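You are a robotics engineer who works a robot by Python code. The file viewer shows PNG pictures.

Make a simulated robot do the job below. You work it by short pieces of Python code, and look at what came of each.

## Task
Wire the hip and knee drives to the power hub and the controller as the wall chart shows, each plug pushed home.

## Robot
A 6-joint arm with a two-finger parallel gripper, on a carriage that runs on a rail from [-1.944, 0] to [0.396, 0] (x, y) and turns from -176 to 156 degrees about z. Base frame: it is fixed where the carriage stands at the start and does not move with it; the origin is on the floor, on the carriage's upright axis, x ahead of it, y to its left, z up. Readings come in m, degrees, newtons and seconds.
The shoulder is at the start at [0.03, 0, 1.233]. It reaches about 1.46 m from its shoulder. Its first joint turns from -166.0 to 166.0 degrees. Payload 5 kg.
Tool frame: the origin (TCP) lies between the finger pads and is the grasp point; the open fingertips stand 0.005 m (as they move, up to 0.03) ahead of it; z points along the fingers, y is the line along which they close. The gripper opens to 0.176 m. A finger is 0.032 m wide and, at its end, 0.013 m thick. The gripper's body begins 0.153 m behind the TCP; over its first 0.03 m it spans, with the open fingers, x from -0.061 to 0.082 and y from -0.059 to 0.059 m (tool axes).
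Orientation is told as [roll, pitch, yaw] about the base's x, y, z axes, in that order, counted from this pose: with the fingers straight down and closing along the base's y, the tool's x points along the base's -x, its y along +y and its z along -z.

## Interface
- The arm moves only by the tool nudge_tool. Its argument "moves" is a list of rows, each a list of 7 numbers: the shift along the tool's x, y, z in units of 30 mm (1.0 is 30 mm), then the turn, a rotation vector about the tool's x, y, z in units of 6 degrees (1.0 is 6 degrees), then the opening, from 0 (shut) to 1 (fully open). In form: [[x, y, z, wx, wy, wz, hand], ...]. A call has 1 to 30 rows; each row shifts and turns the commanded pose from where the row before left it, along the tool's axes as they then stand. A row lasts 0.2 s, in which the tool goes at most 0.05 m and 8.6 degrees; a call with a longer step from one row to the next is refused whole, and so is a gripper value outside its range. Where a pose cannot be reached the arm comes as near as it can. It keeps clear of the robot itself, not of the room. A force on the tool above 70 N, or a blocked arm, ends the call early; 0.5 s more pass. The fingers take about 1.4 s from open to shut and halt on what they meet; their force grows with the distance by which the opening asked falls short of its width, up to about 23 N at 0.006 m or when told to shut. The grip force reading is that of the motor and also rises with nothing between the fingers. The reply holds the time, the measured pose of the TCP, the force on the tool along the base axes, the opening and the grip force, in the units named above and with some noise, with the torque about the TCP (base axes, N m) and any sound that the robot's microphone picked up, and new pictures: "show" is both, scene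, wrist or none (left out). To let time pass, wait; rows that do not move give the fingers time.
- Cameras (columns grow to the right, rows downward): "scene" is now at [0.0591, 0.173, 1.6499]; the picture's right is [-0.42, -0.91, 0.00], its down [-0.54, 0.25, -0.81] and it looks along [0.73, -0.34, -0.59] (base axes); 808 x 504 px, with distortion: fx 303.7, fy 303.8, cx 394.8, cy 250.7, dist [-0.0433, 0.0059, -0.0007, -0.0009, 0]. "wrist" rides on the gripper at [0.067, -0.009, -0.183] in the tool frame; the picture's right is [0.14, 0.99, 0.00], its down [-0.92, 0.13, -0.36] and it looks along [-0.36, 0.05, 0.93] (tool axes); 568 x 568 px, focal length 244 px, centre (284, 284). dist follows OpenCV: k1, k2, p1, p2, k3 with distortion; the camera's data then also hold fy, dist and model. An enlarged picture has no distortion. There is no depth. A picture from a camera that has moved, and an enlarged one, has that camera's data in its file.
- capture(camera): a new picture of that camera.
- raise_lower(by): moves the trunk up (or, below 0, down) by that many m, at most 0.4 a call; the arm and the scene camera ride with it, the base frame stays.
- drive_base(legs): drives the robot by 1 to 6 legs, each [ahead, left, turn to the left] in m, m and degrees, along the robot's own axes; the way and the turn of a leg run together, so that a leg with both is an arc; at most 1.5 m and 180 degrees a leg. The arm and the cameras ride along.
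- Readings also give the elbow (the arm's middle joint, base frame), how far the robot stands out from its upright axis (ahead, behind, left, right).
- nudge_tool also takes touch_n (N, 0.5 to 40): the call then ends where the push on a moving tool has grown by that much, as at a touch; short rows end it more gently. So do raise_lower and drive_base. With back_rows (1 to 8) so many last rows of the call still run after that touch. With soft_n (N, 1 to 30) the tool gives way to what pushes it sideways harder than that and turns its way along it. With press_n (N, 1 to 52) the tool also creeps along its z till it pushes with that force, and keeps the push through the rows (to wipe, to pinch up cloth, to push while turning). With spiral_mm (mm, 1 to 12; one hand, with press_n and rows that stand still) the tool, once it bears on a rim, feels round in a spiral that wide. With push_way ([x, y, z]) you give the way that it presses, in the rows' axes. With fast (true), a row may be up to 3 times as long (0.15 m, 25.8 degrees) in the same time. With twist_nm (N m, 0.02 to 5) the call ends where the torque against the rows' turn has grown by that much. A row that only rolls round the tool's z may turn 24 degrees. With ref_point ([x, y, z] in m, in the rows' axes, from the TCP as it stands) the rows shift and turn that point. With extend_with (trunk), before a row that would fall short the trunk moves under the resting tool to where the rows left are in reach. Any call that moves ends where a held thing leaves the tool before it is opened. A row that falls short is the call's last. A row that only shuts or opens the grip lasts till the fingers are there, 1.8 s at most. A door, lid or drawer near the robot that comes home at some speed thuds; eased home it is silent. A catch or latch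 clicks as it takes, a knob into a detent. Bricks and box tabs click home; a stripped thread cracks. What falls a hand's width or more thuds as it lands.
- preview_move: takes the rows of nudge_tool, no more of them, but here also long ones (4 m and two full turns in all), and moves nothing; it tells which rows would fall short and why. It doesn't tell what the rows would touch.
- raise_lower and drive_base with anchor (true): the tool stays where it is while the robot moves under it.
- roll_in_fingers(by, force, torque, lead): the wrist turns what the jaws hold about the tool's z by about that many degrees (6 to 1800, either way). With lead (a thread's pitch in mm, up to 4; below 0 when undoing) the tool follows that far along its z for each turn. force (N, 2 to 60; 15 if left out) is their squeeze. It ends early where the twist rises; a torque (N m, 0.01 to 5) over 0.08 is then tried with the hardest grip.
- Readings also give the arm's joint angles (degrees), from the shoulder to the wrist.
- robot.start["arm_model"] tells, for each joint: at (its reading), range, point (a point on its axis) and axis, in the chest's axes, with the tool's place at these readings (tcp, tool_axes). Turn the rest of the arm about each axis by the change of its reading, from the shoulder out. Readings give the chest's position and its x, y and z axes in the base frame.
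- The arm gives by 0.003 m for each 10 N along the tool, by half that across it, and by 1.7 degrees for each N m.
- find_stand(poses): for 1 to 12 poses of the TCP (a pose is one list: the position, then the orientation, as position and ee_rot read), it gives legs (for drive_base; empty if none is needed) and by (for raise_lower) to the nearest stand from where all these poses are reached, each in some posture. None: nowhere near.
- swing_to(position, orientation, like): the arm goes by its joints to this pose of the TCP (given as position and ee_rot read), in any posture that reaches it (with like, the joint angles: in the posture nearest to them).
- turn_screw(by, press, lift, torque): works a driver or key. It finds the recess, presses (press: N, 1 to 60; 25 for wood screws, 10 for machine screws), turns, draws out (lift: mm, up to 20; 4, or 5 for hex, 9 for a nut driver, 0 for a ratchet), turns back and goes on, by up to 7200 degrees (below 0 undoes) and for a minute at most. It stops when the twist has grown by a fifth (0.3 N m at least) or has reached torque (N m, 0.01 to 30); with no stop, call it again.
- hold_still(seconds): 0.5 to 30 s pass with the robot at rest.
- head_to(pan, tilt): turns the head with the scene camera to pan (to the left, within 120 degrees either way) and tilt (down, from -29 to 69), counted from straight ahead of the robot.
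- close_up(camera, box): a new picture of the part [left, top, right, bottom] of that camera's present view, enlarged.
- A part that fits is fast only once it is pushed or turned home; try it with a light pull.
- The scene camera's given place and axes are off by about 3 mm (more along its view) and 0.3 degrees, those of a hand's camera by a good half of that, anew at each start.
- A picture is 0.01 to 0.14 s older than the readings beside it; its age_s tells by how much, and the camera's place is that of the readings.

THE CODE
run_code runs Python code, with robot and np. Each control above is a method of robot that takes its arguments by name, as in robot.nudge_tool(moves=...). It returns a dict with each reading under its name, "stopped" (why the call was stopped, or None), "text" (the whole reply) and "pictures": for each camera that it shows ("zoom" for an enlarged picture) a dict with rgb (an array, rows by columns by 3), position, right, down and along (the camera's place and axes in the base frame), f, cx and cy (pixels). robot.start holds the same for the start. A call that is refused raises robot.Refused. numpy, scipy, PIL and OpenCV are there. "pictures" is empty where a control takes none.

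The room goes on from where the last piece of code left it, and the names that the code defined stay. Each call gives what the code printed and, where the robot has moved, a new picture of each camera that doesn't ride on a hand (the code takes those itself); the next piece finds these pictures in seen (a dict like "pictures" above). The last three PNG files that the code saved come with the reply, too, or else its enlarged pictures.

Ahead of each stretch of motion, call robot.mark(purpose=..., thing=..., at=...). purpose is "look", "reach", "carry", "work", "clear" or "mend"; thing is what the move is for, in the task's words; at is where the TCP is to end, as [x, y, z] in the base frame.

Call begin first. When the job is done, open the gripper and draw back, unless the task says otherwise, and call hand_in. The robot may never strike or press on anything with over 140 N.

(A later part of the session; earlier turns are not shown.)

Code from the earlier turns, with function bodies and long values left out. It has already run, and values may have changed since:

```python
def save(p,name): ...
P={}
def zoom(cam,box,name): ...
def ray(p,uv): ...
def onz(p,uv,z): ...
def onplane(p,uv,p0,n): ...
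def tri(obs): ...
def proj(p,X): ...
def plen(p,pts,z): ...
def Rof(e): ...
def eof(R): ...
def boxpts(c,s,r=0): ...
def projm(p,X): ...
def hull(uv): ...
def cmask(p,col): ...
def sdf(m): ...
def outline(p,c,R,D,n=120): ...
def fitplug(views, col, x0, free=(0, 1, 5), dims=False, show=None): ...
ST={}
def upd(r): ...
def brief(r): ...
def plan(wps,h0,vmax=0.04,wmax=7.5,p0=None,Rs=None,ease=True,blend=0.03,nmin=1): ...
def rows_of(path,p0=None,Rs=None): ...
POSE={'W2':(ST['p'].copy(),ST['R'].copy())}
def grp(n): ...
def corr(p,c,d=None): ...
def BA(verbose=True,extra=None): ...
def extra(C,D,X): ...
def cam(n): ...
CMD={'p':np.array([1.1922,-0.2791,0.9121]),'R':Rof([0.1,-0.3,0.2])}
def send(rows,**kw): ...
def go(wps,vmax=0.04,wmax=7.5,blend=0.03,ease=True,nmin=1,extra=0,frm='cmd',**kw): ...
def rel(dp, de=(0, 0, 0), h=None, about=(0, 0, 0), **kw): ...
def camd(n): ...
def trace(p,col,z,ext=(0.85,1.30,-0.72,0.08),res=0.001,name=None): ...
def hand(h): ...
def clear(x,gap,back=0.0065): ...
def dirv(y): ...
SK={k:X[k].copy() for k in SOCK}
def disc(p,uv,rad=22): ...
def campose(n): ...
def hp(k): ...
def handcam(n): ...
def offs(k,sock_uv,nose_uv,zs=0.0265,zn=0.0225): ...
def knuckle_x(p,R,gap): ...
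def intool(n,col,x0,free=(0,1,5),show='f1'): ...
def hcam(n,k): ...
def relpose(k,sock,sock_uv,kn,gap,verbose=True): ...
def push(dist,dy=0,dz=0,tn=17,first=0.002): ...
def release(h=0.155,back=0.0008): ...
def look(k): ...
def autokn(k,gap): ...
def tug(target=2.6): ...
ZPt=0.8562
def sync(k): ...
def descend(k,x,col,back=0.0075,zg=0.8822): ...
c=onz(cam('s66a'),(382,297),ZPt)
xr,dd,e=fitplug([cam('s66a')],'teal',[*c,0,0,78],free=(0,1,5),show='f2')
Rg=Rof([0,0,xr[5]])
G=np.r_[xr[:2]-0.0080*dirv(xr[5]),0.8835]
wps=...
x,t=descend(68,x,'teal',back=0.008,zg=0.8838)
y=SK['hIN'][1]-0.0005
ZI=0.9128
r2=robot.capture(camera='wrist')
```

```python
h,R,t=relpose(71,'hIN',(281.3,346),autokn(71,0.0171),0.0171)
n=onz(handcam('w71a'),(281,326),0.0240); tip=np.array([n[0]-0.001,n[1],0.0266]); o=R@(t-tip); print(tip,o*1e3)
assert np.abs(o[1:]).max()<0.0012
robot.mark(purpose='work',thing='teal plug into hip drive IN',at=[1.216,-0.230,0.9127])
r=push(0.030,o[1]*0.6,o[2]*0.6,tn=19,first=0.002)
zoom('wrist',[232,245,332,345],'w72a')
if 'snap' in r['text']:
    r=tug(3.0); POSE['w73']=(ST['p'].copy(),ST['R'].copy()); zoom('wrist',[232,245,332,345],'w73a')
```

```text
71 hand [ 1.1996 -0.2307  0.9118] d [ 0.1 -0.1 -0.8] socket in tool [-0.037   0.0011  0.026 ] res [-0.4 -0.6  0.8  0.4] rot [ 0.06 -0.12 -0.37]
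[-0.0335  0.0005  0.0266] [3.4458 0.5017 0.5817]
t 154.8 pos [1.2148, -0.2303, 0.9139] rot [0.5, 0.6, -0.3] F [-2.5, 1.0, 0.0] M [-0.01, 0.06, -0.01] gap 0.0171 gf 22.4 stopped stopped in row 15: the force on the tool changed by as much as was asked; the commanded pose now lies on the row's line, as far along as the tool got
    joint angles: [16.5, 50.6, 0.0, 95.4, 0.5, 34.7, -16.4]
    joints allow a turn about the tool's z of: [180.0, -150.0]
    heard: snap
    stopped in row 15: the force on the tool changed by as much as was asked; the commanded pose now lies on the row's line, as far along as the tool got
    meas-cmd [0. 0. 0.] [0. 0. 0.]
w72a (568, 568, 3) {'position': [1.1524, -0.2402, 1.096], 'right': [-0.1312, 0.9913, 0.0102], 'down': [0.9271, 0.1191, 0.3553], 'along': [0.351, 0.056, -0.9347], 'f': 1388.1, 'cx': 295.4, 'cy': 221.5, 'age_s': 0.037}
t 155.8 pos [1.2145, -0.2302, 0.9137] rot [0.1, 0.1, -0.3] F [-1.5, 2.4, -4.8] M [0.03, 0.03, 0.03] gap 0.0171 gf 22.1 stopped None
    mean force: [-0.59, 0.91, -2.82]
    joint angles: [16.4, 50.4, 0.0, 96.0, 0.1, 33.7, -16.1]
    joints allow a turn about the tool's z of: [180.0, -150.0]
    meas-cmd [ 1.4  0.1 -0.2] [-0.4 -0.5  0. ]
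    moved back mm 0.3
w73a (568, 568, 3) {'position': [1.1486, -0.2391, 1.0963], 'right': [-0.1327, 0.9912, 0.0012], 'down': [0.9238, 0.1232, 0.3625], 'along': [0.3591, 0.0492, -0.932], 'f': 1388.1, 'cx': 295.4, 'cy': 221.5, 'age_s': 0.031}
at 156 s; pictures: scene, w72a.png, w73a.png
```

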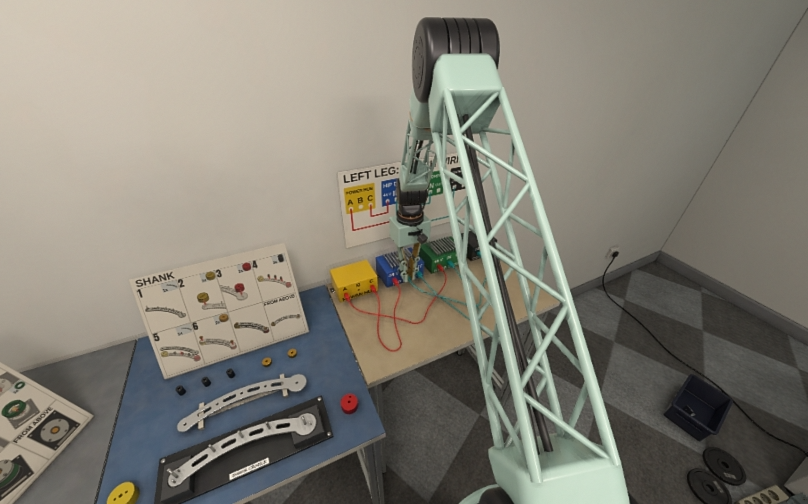

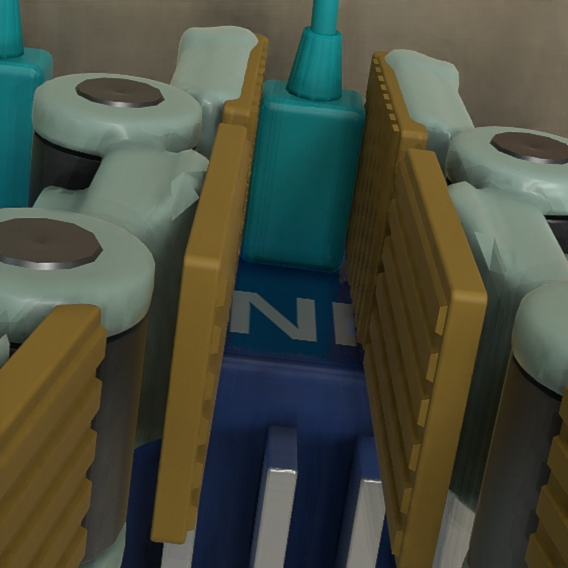

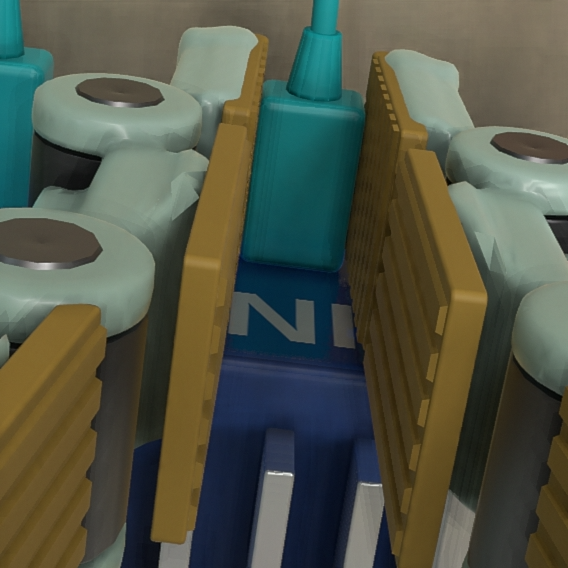

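```python
r=rel([-0.0012,0,0],vmax=0.0012,ease=False,extra=3)
zoom('wrist',[232,245,332,345],'w74a')
assert abs(ST['p'][0]-1.2145)<0.001
robot.mark(purpose='clear',thing='teal plug in hip drive IN',at=[1.205,-0.23,1.0])
r=release(h=0.165,back=0.001)
r=go([([1.211,-0.230,0.94],[0,0,0],0.165),([1.205,-0.23,0.99],[0,0,0],0.35)],vmax=0.025,blend=0.01)
POSE['w75']=(ST['p'].copy(),ST['R'].copy())
r2=robot.capture(camera='wrist'); P['W75']=r2['pictures']['wrist']; save(P['W75'],'W75.png')
zoom('wrist',[214,190,354,330],'w75a')
zoom('scene',[380,255,440,300],'s75a')
```

```text
t 156.9 pos [1.2143, -0.2302, 0.9135] rot [0.2, -0.4, -0.3] F [3.5, 1.3, -4.1] M [0.04, 0.01, 0.06] gap 0.0171 gf 22.6 stopped None
    mean force: [3.92, 1.88, -3.5]
    joint angles: [16.5, 50.2, 0.0, 96.4, 0.4, 33.0, -16.4]
    joints allow a turn about the tool's z of: [190.0, -150.0]
    meas-cmd [ 2.4  0.1 -0.4] [-0.3 -1.   0. ]
w74a (568, 568, 3) {'position': [1.1465, -0.2392, 1.096], 'right': [-0.1333, 0.9911, 0.0007], 'down': [0.9207, 0.1235, 0.3701], 'along': [0.3667, 0.05, -0.929], 'f': 1388.1, 'cx': 295.4, 'cy': 221.5, 'age_s': 0.029}
t 157.9 pos [1.2157, -0.2317, 0.9139] rot [0.2, -0.4, -0.3] F [0.2, 0.2, 0.1] M [0.0, 0.02, -0.01] gap 0.0294 gf 0.0 stopped None
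    joint angles: [16.6, 50.2, 0.0, 96.4, 0.4, 33.1, -16.5]
    joints allow a turn about the tool's z of: [190.0, -150.0]
    meas-cmd [ 2.8 -1.4 -0. ] [-0.3 -1.   0. ]
t 159.6 pos [1.2067, -0.2296, 0.9916] rot [-0.4, -1.1, -0.3] F [1.0, 0.1, 0.5] M [0.01, 0.06, -0.01] gap 0.0616 gf 0.1 stopped None
    joint angles: [16.5, 44.3, 0.0, 97.7, -0.1, 36.8, -15.9]
    joints allow a turn about the tool's z of: [180.0, -150.0]
    meas-cmd [1.7 0.4 1.6] [-0.4 -1.1 -0.3]
w75a (568, 568, 3) {'position': [1.1359, -0.2359, 1.1713], 'right': [-0.1329, 0.991, -0.0087], 'down': [0.9169, 0.1263, 0.3786], 'along': [0.3763, 0.0423, -0.9256], 'f': 991.5, 'cx': 284.0, 'cy': 381.4, 'age_s': 0.04}
s75a (507, 808, 3) {'position': [0.45, 0.1733, 1.6499], 'right': [-0.4212, -0.907, 0.0], 'down': [-0.5366, 0.2492, -0.8062], 'along': [0.7312, -0.3395, -0.5916], 'f': 3408.3, 'cx': 232.5, 'cy': -48.4, 'age_s': 0.044}
at 160 s; pictures: scene, W75.png, w75a.png, s75a.png
```

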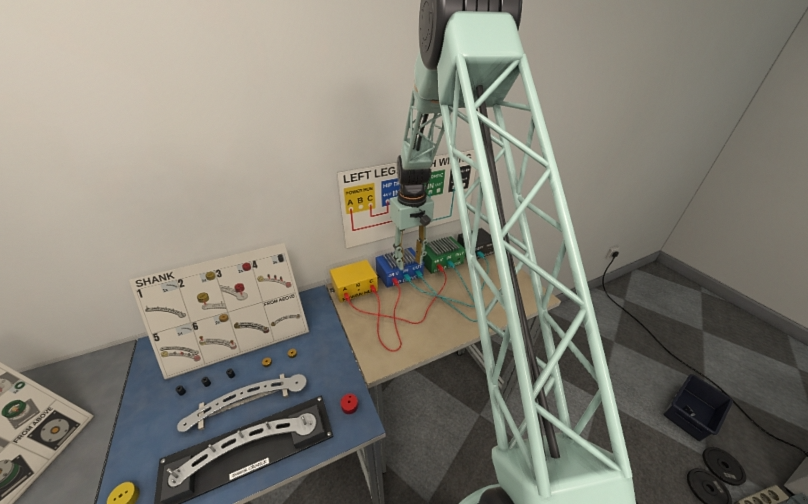

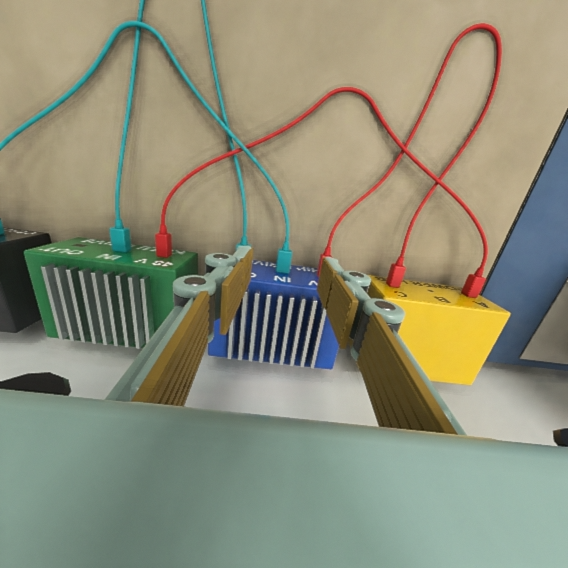

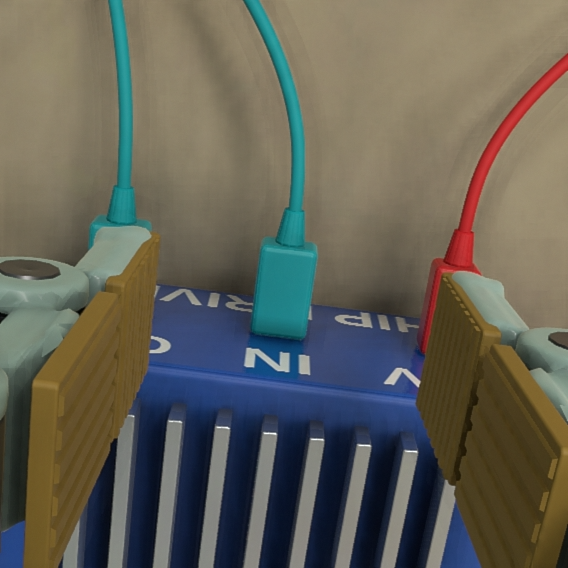

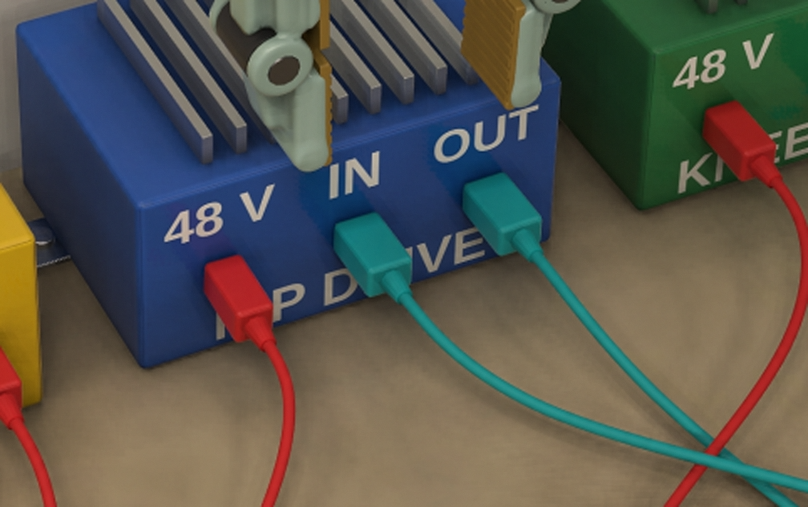

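```python
for n,uv in[('hOUT',(123,187)),('hIN',(295,210)),('h48',(463,231))]: print(n,onz(cam('w75a'),uv,0.8858))
zoom('wrist',[90,190,190,290],'w75b'); zoom('wrist',[375,220,495,340],'w75c')
zoom('scene',[332,272,392,312],'s75b')
for n,k,col,c in[('w75b','kIN','teal',None),('w75b','k48','red',None),('w75c','C','red',None),('w75c','A','red',None),('w75a','hIN','teal',None)]:
    x0=[1.223,SK[k][1],0.8858,0,0,0]; print(k,fitplug([cam(n)],col,x0,free=(0,1,5)))
for k,col in[('h48','red'),('hIN','teal'),('hOUT','teal'),('k48','red')]:
    x0=[1.223,SK[k][1],0.8858,0,0,0]; print('scene',k,fitplug([cam('s75a')],col,x0,free=(0,1)))
for k,col in[('A','red'),('C','red')]:
    x0=[1.223,SK[k][1],0.8858,0,0,0]; print('scene',k,fitplug([cam('s75b')],col,x0,free=(0,1)))
```

```text
hOUT [ 1.1985 -0.2785  0.8858]
hIN [ 1.1985 -0.2285  0.8858]
h48 [ 1.198  -0.179   0.8858]
w75b (568, 568, 3) {'position': [1.1359, -0.2359, 1.1713], 'right': [-0.1329, 0.991, -0.0087], 'down': [0.9169, 0.1263, 0.3786], 'along': [0.3763, 0.0423, -0.9256], 'f': 1388.1, 'cx': 1101.9, 'cy': 533.9, 'age_s': 0.04}
w75c (568, 568, 3) {'position': [1.1359, -0.2359, 1.1713], 'right': [-0.1329, 0.991, -0.0087], 'down': [0.9169, 0.1263, 0.3786], 'along': [0.3763, 0.0423, -0.9256], 'f': 1156.7, 'cx': -430.7, 'cy': 302.9, 'age_s': 0.04}
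s75b (507, 808, 3) {'position': [0.45, 0.1733, 1.6499], 'right': [-0.4212, -0.907, 0.0], 'down': [-0.5366, 0.2492, -0.8062], 'along': [0.7312, -0.3395, -0.5916], 'f': 3825.9, 'cx': 818.0, 'cy': -268.6, 'age_s': 0.044}
kIN (array([ 1.2226, -0.4231,  0.8858,  0.    ,  0.    ,  0.1716]), {'L': 0.0275, 'W': 0.0167, 'H': 0.0125}, 0.125)
k48 (array([ 1.222 , -0.3727,  0.8858,  0.    ,  0.    , -1.5184]), {'L': 0.0275, 'W': 0.0137, 'H': 0.0137}, 0.175)
C (array([ 1.2224, -0.0891,  0.8858,  0.    ,  0.    ,  1.8038]), {'L': 0.0275, 'W': 0.0137, 'H': 0.0137}, 0.305)
A (array([1.2223, 0.0112, 0.8858, 0.    , 0.    , 0.326 ]), {'L': 0.0275, 'W': 0.0137, 'H': 0.0137}, 0.137)
hIN (array([ 1.2226, -0.2287,  0.8858,  0.    ,  0.    , -0.3616]), {'L': 0.0275, 'W': 0.0167, 'H': 0.0125}, 0.099)
scene h48 (array([ 1.2214, -0.1794,  0.8858,  0.    ,  0.    ,  0.    ]), {'L': 0.0275, 'W': 0.0137, 'H': 0.0137}, 0.097)
scene hIN (array([ 1.2218, -0.2301,  0.8858,  0.    ,  0.    ,  0.    ]), {'L': 0.0275, 'W': 0.0167, 'H': 0.0125}, 0.096)
scene hOUT (array([ 1.2218, -0.2797,  0.8858,  0.    ,  0.    ,  0.    ]), {'L': 0.0275, 'W': 0.0167, 'H': 0.0125}, 0.117)
scene k48 (array([ 1.2212, -0.3743,  0.8858,  0.    ,  0.    ,  0.    ]), {'L': 0.0275, 'W': 0.0137, 'H': 0.0137}, 0.201)
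scene A (array([1.222 , 0.0101, 0.8858, 0.    , 0.    , 0.    ]), {'L': 0.0275, 'W': 0.0137, 'H': 0.0137}, 0.278)
scene C (array([ 1.222 , -0.0897,  0.8858,  0.    ,  0.    ,  0.    ]), {'L': 0.0275, 'W': 0.0137, 'H': 0.0137}, 0.216)
at 160 s; pictures: w75b.png, w75c.png, s75b.png
```

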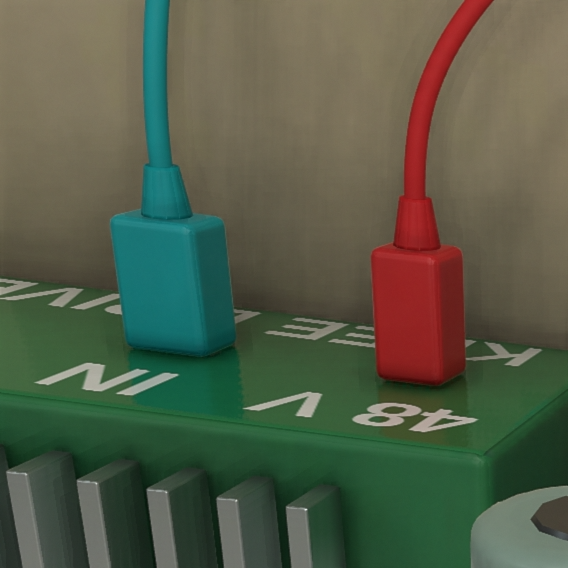

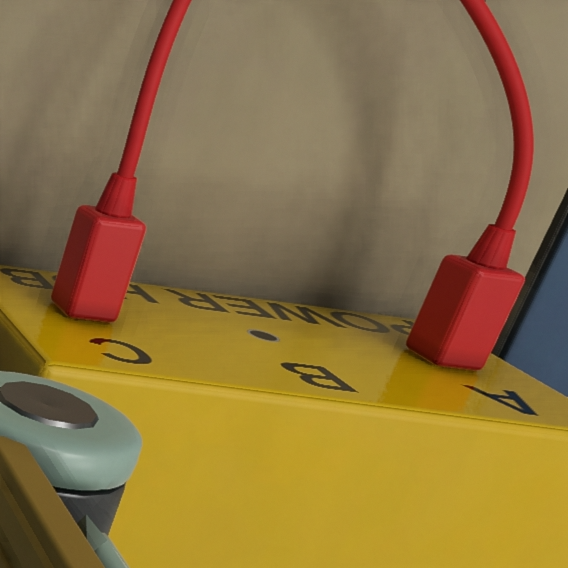

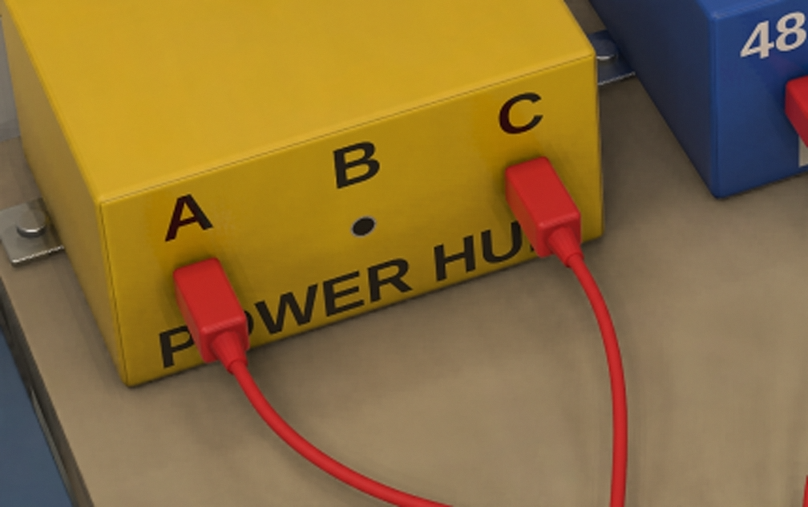

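```python
robot.mark(purpose='clear',thing='wired drives',at=[0.93,-0.55,1.15])
r=go([([1.15,-0.27,1.06],[0,0,0],0.6),([0.93,-0.55,1.15],[0,0,0],1.0)],vmax=0.04,blend=0.03,extra=1)
zoom('scene',[320,215,550,375],'s76a')
zoom('scene',[440,232,505,277],'s76b')
print(fitplug([cam('s76b')],'teal',[1.223,SK['L'][1],0.8856,0,0,0],free=(0,1)))
zoom('wrist',[200,240,480,430],'w76a')
```

```text
t 162.9 pos [0.9304, -0.5472, 1.1471] rot [-0.2, -1.1, -0.1] F [0.6, 0.1, 0.2] M [0.06, 0.03, 0.02] gap 0.1759 gf 0.1 stopped None
    joint angles: [47.6, 30.5, 0.0, 102.7, 0.9, 45.9, -48.0]
    joints allow a turn about the tool's z of: [220.0, -120.0]
    meas-cmd [ 0.4  2.8 -2.9] [-0.2 -1.1 -0.1]
s76a (507, 808, 3) {'position': [0.45, 0.1732, 1.6499], 'right': [-0.4211, -0.907, -0.0001], 'down': [-0.5366, 0.2492, -0.8062], 'along': [0.7312, -0.3395, -0.5917], 'f': 944.4, 'cx': 274.9, 'cy': 112.1, 'age_s': 0.053}
s76b (507, 808, 3) {'position': [0.45, 0.1732, 1.6499], 'right': [-0.4211, -0.907, -0.0001], 'down': [-0.5366, 0.2492, -0.8062], 'along': [0.7312, -0.3395, -0.5917], 'f': 3394.9, 'cx': -469.1, 'cy': 210.2, 'age_s': 0.053}
(array([ 1.2223, -0.575 ,  0.8856,  0.    ,  0.    ,  0.    ]), {'L': 0.0275, 'W': 0.0167, 'H': 0.0125}, 0.164)
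w76a (568, 568, 3) {'position': [0.8594, -0.5557, 1.3291], 'right': [-0.1375, 0.9904, -0.0064], 'down': [0.9168, 0.1296, 0.3779], 'along': [0.3752, 0.0461, -0.9259], 'f': 495.7, 'cx': 170.4, 'cy': 180.5, 'age_s': 0.049}
at 163 s; pictures: scene, s76a.png, s76b.png, w76a.png
```

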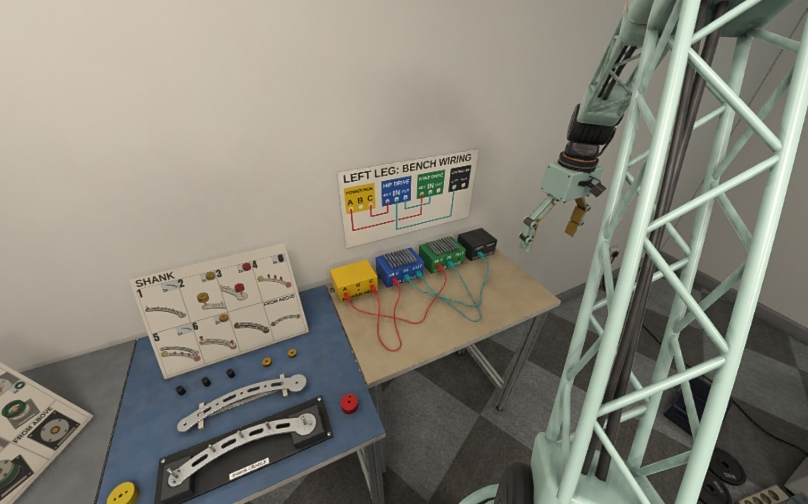

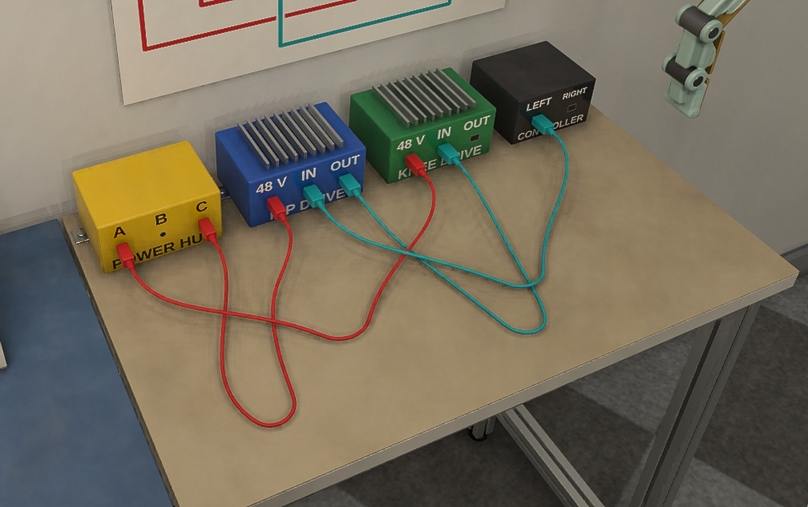

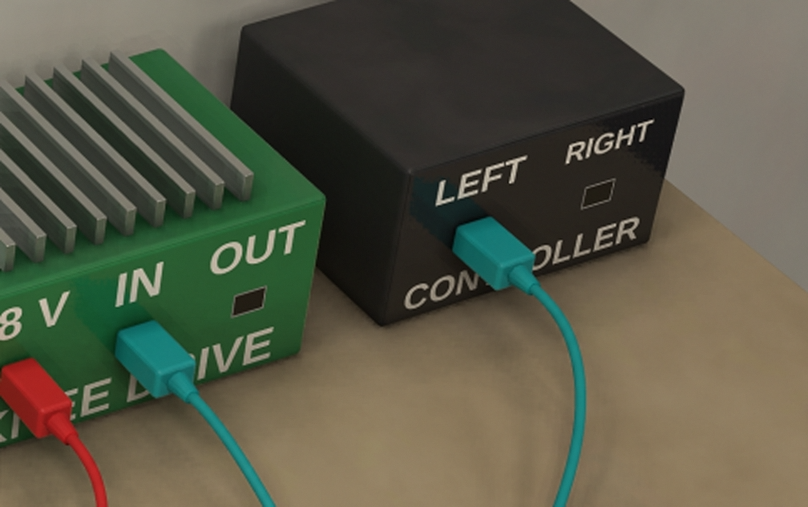

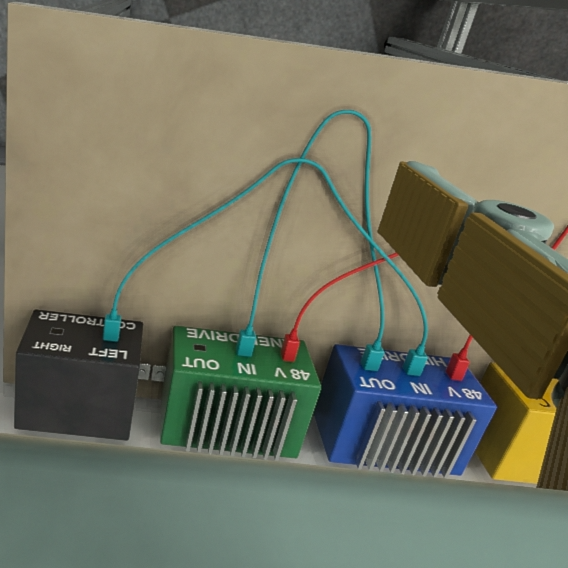

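Request:
hand_in()

```text
Handed in.
```

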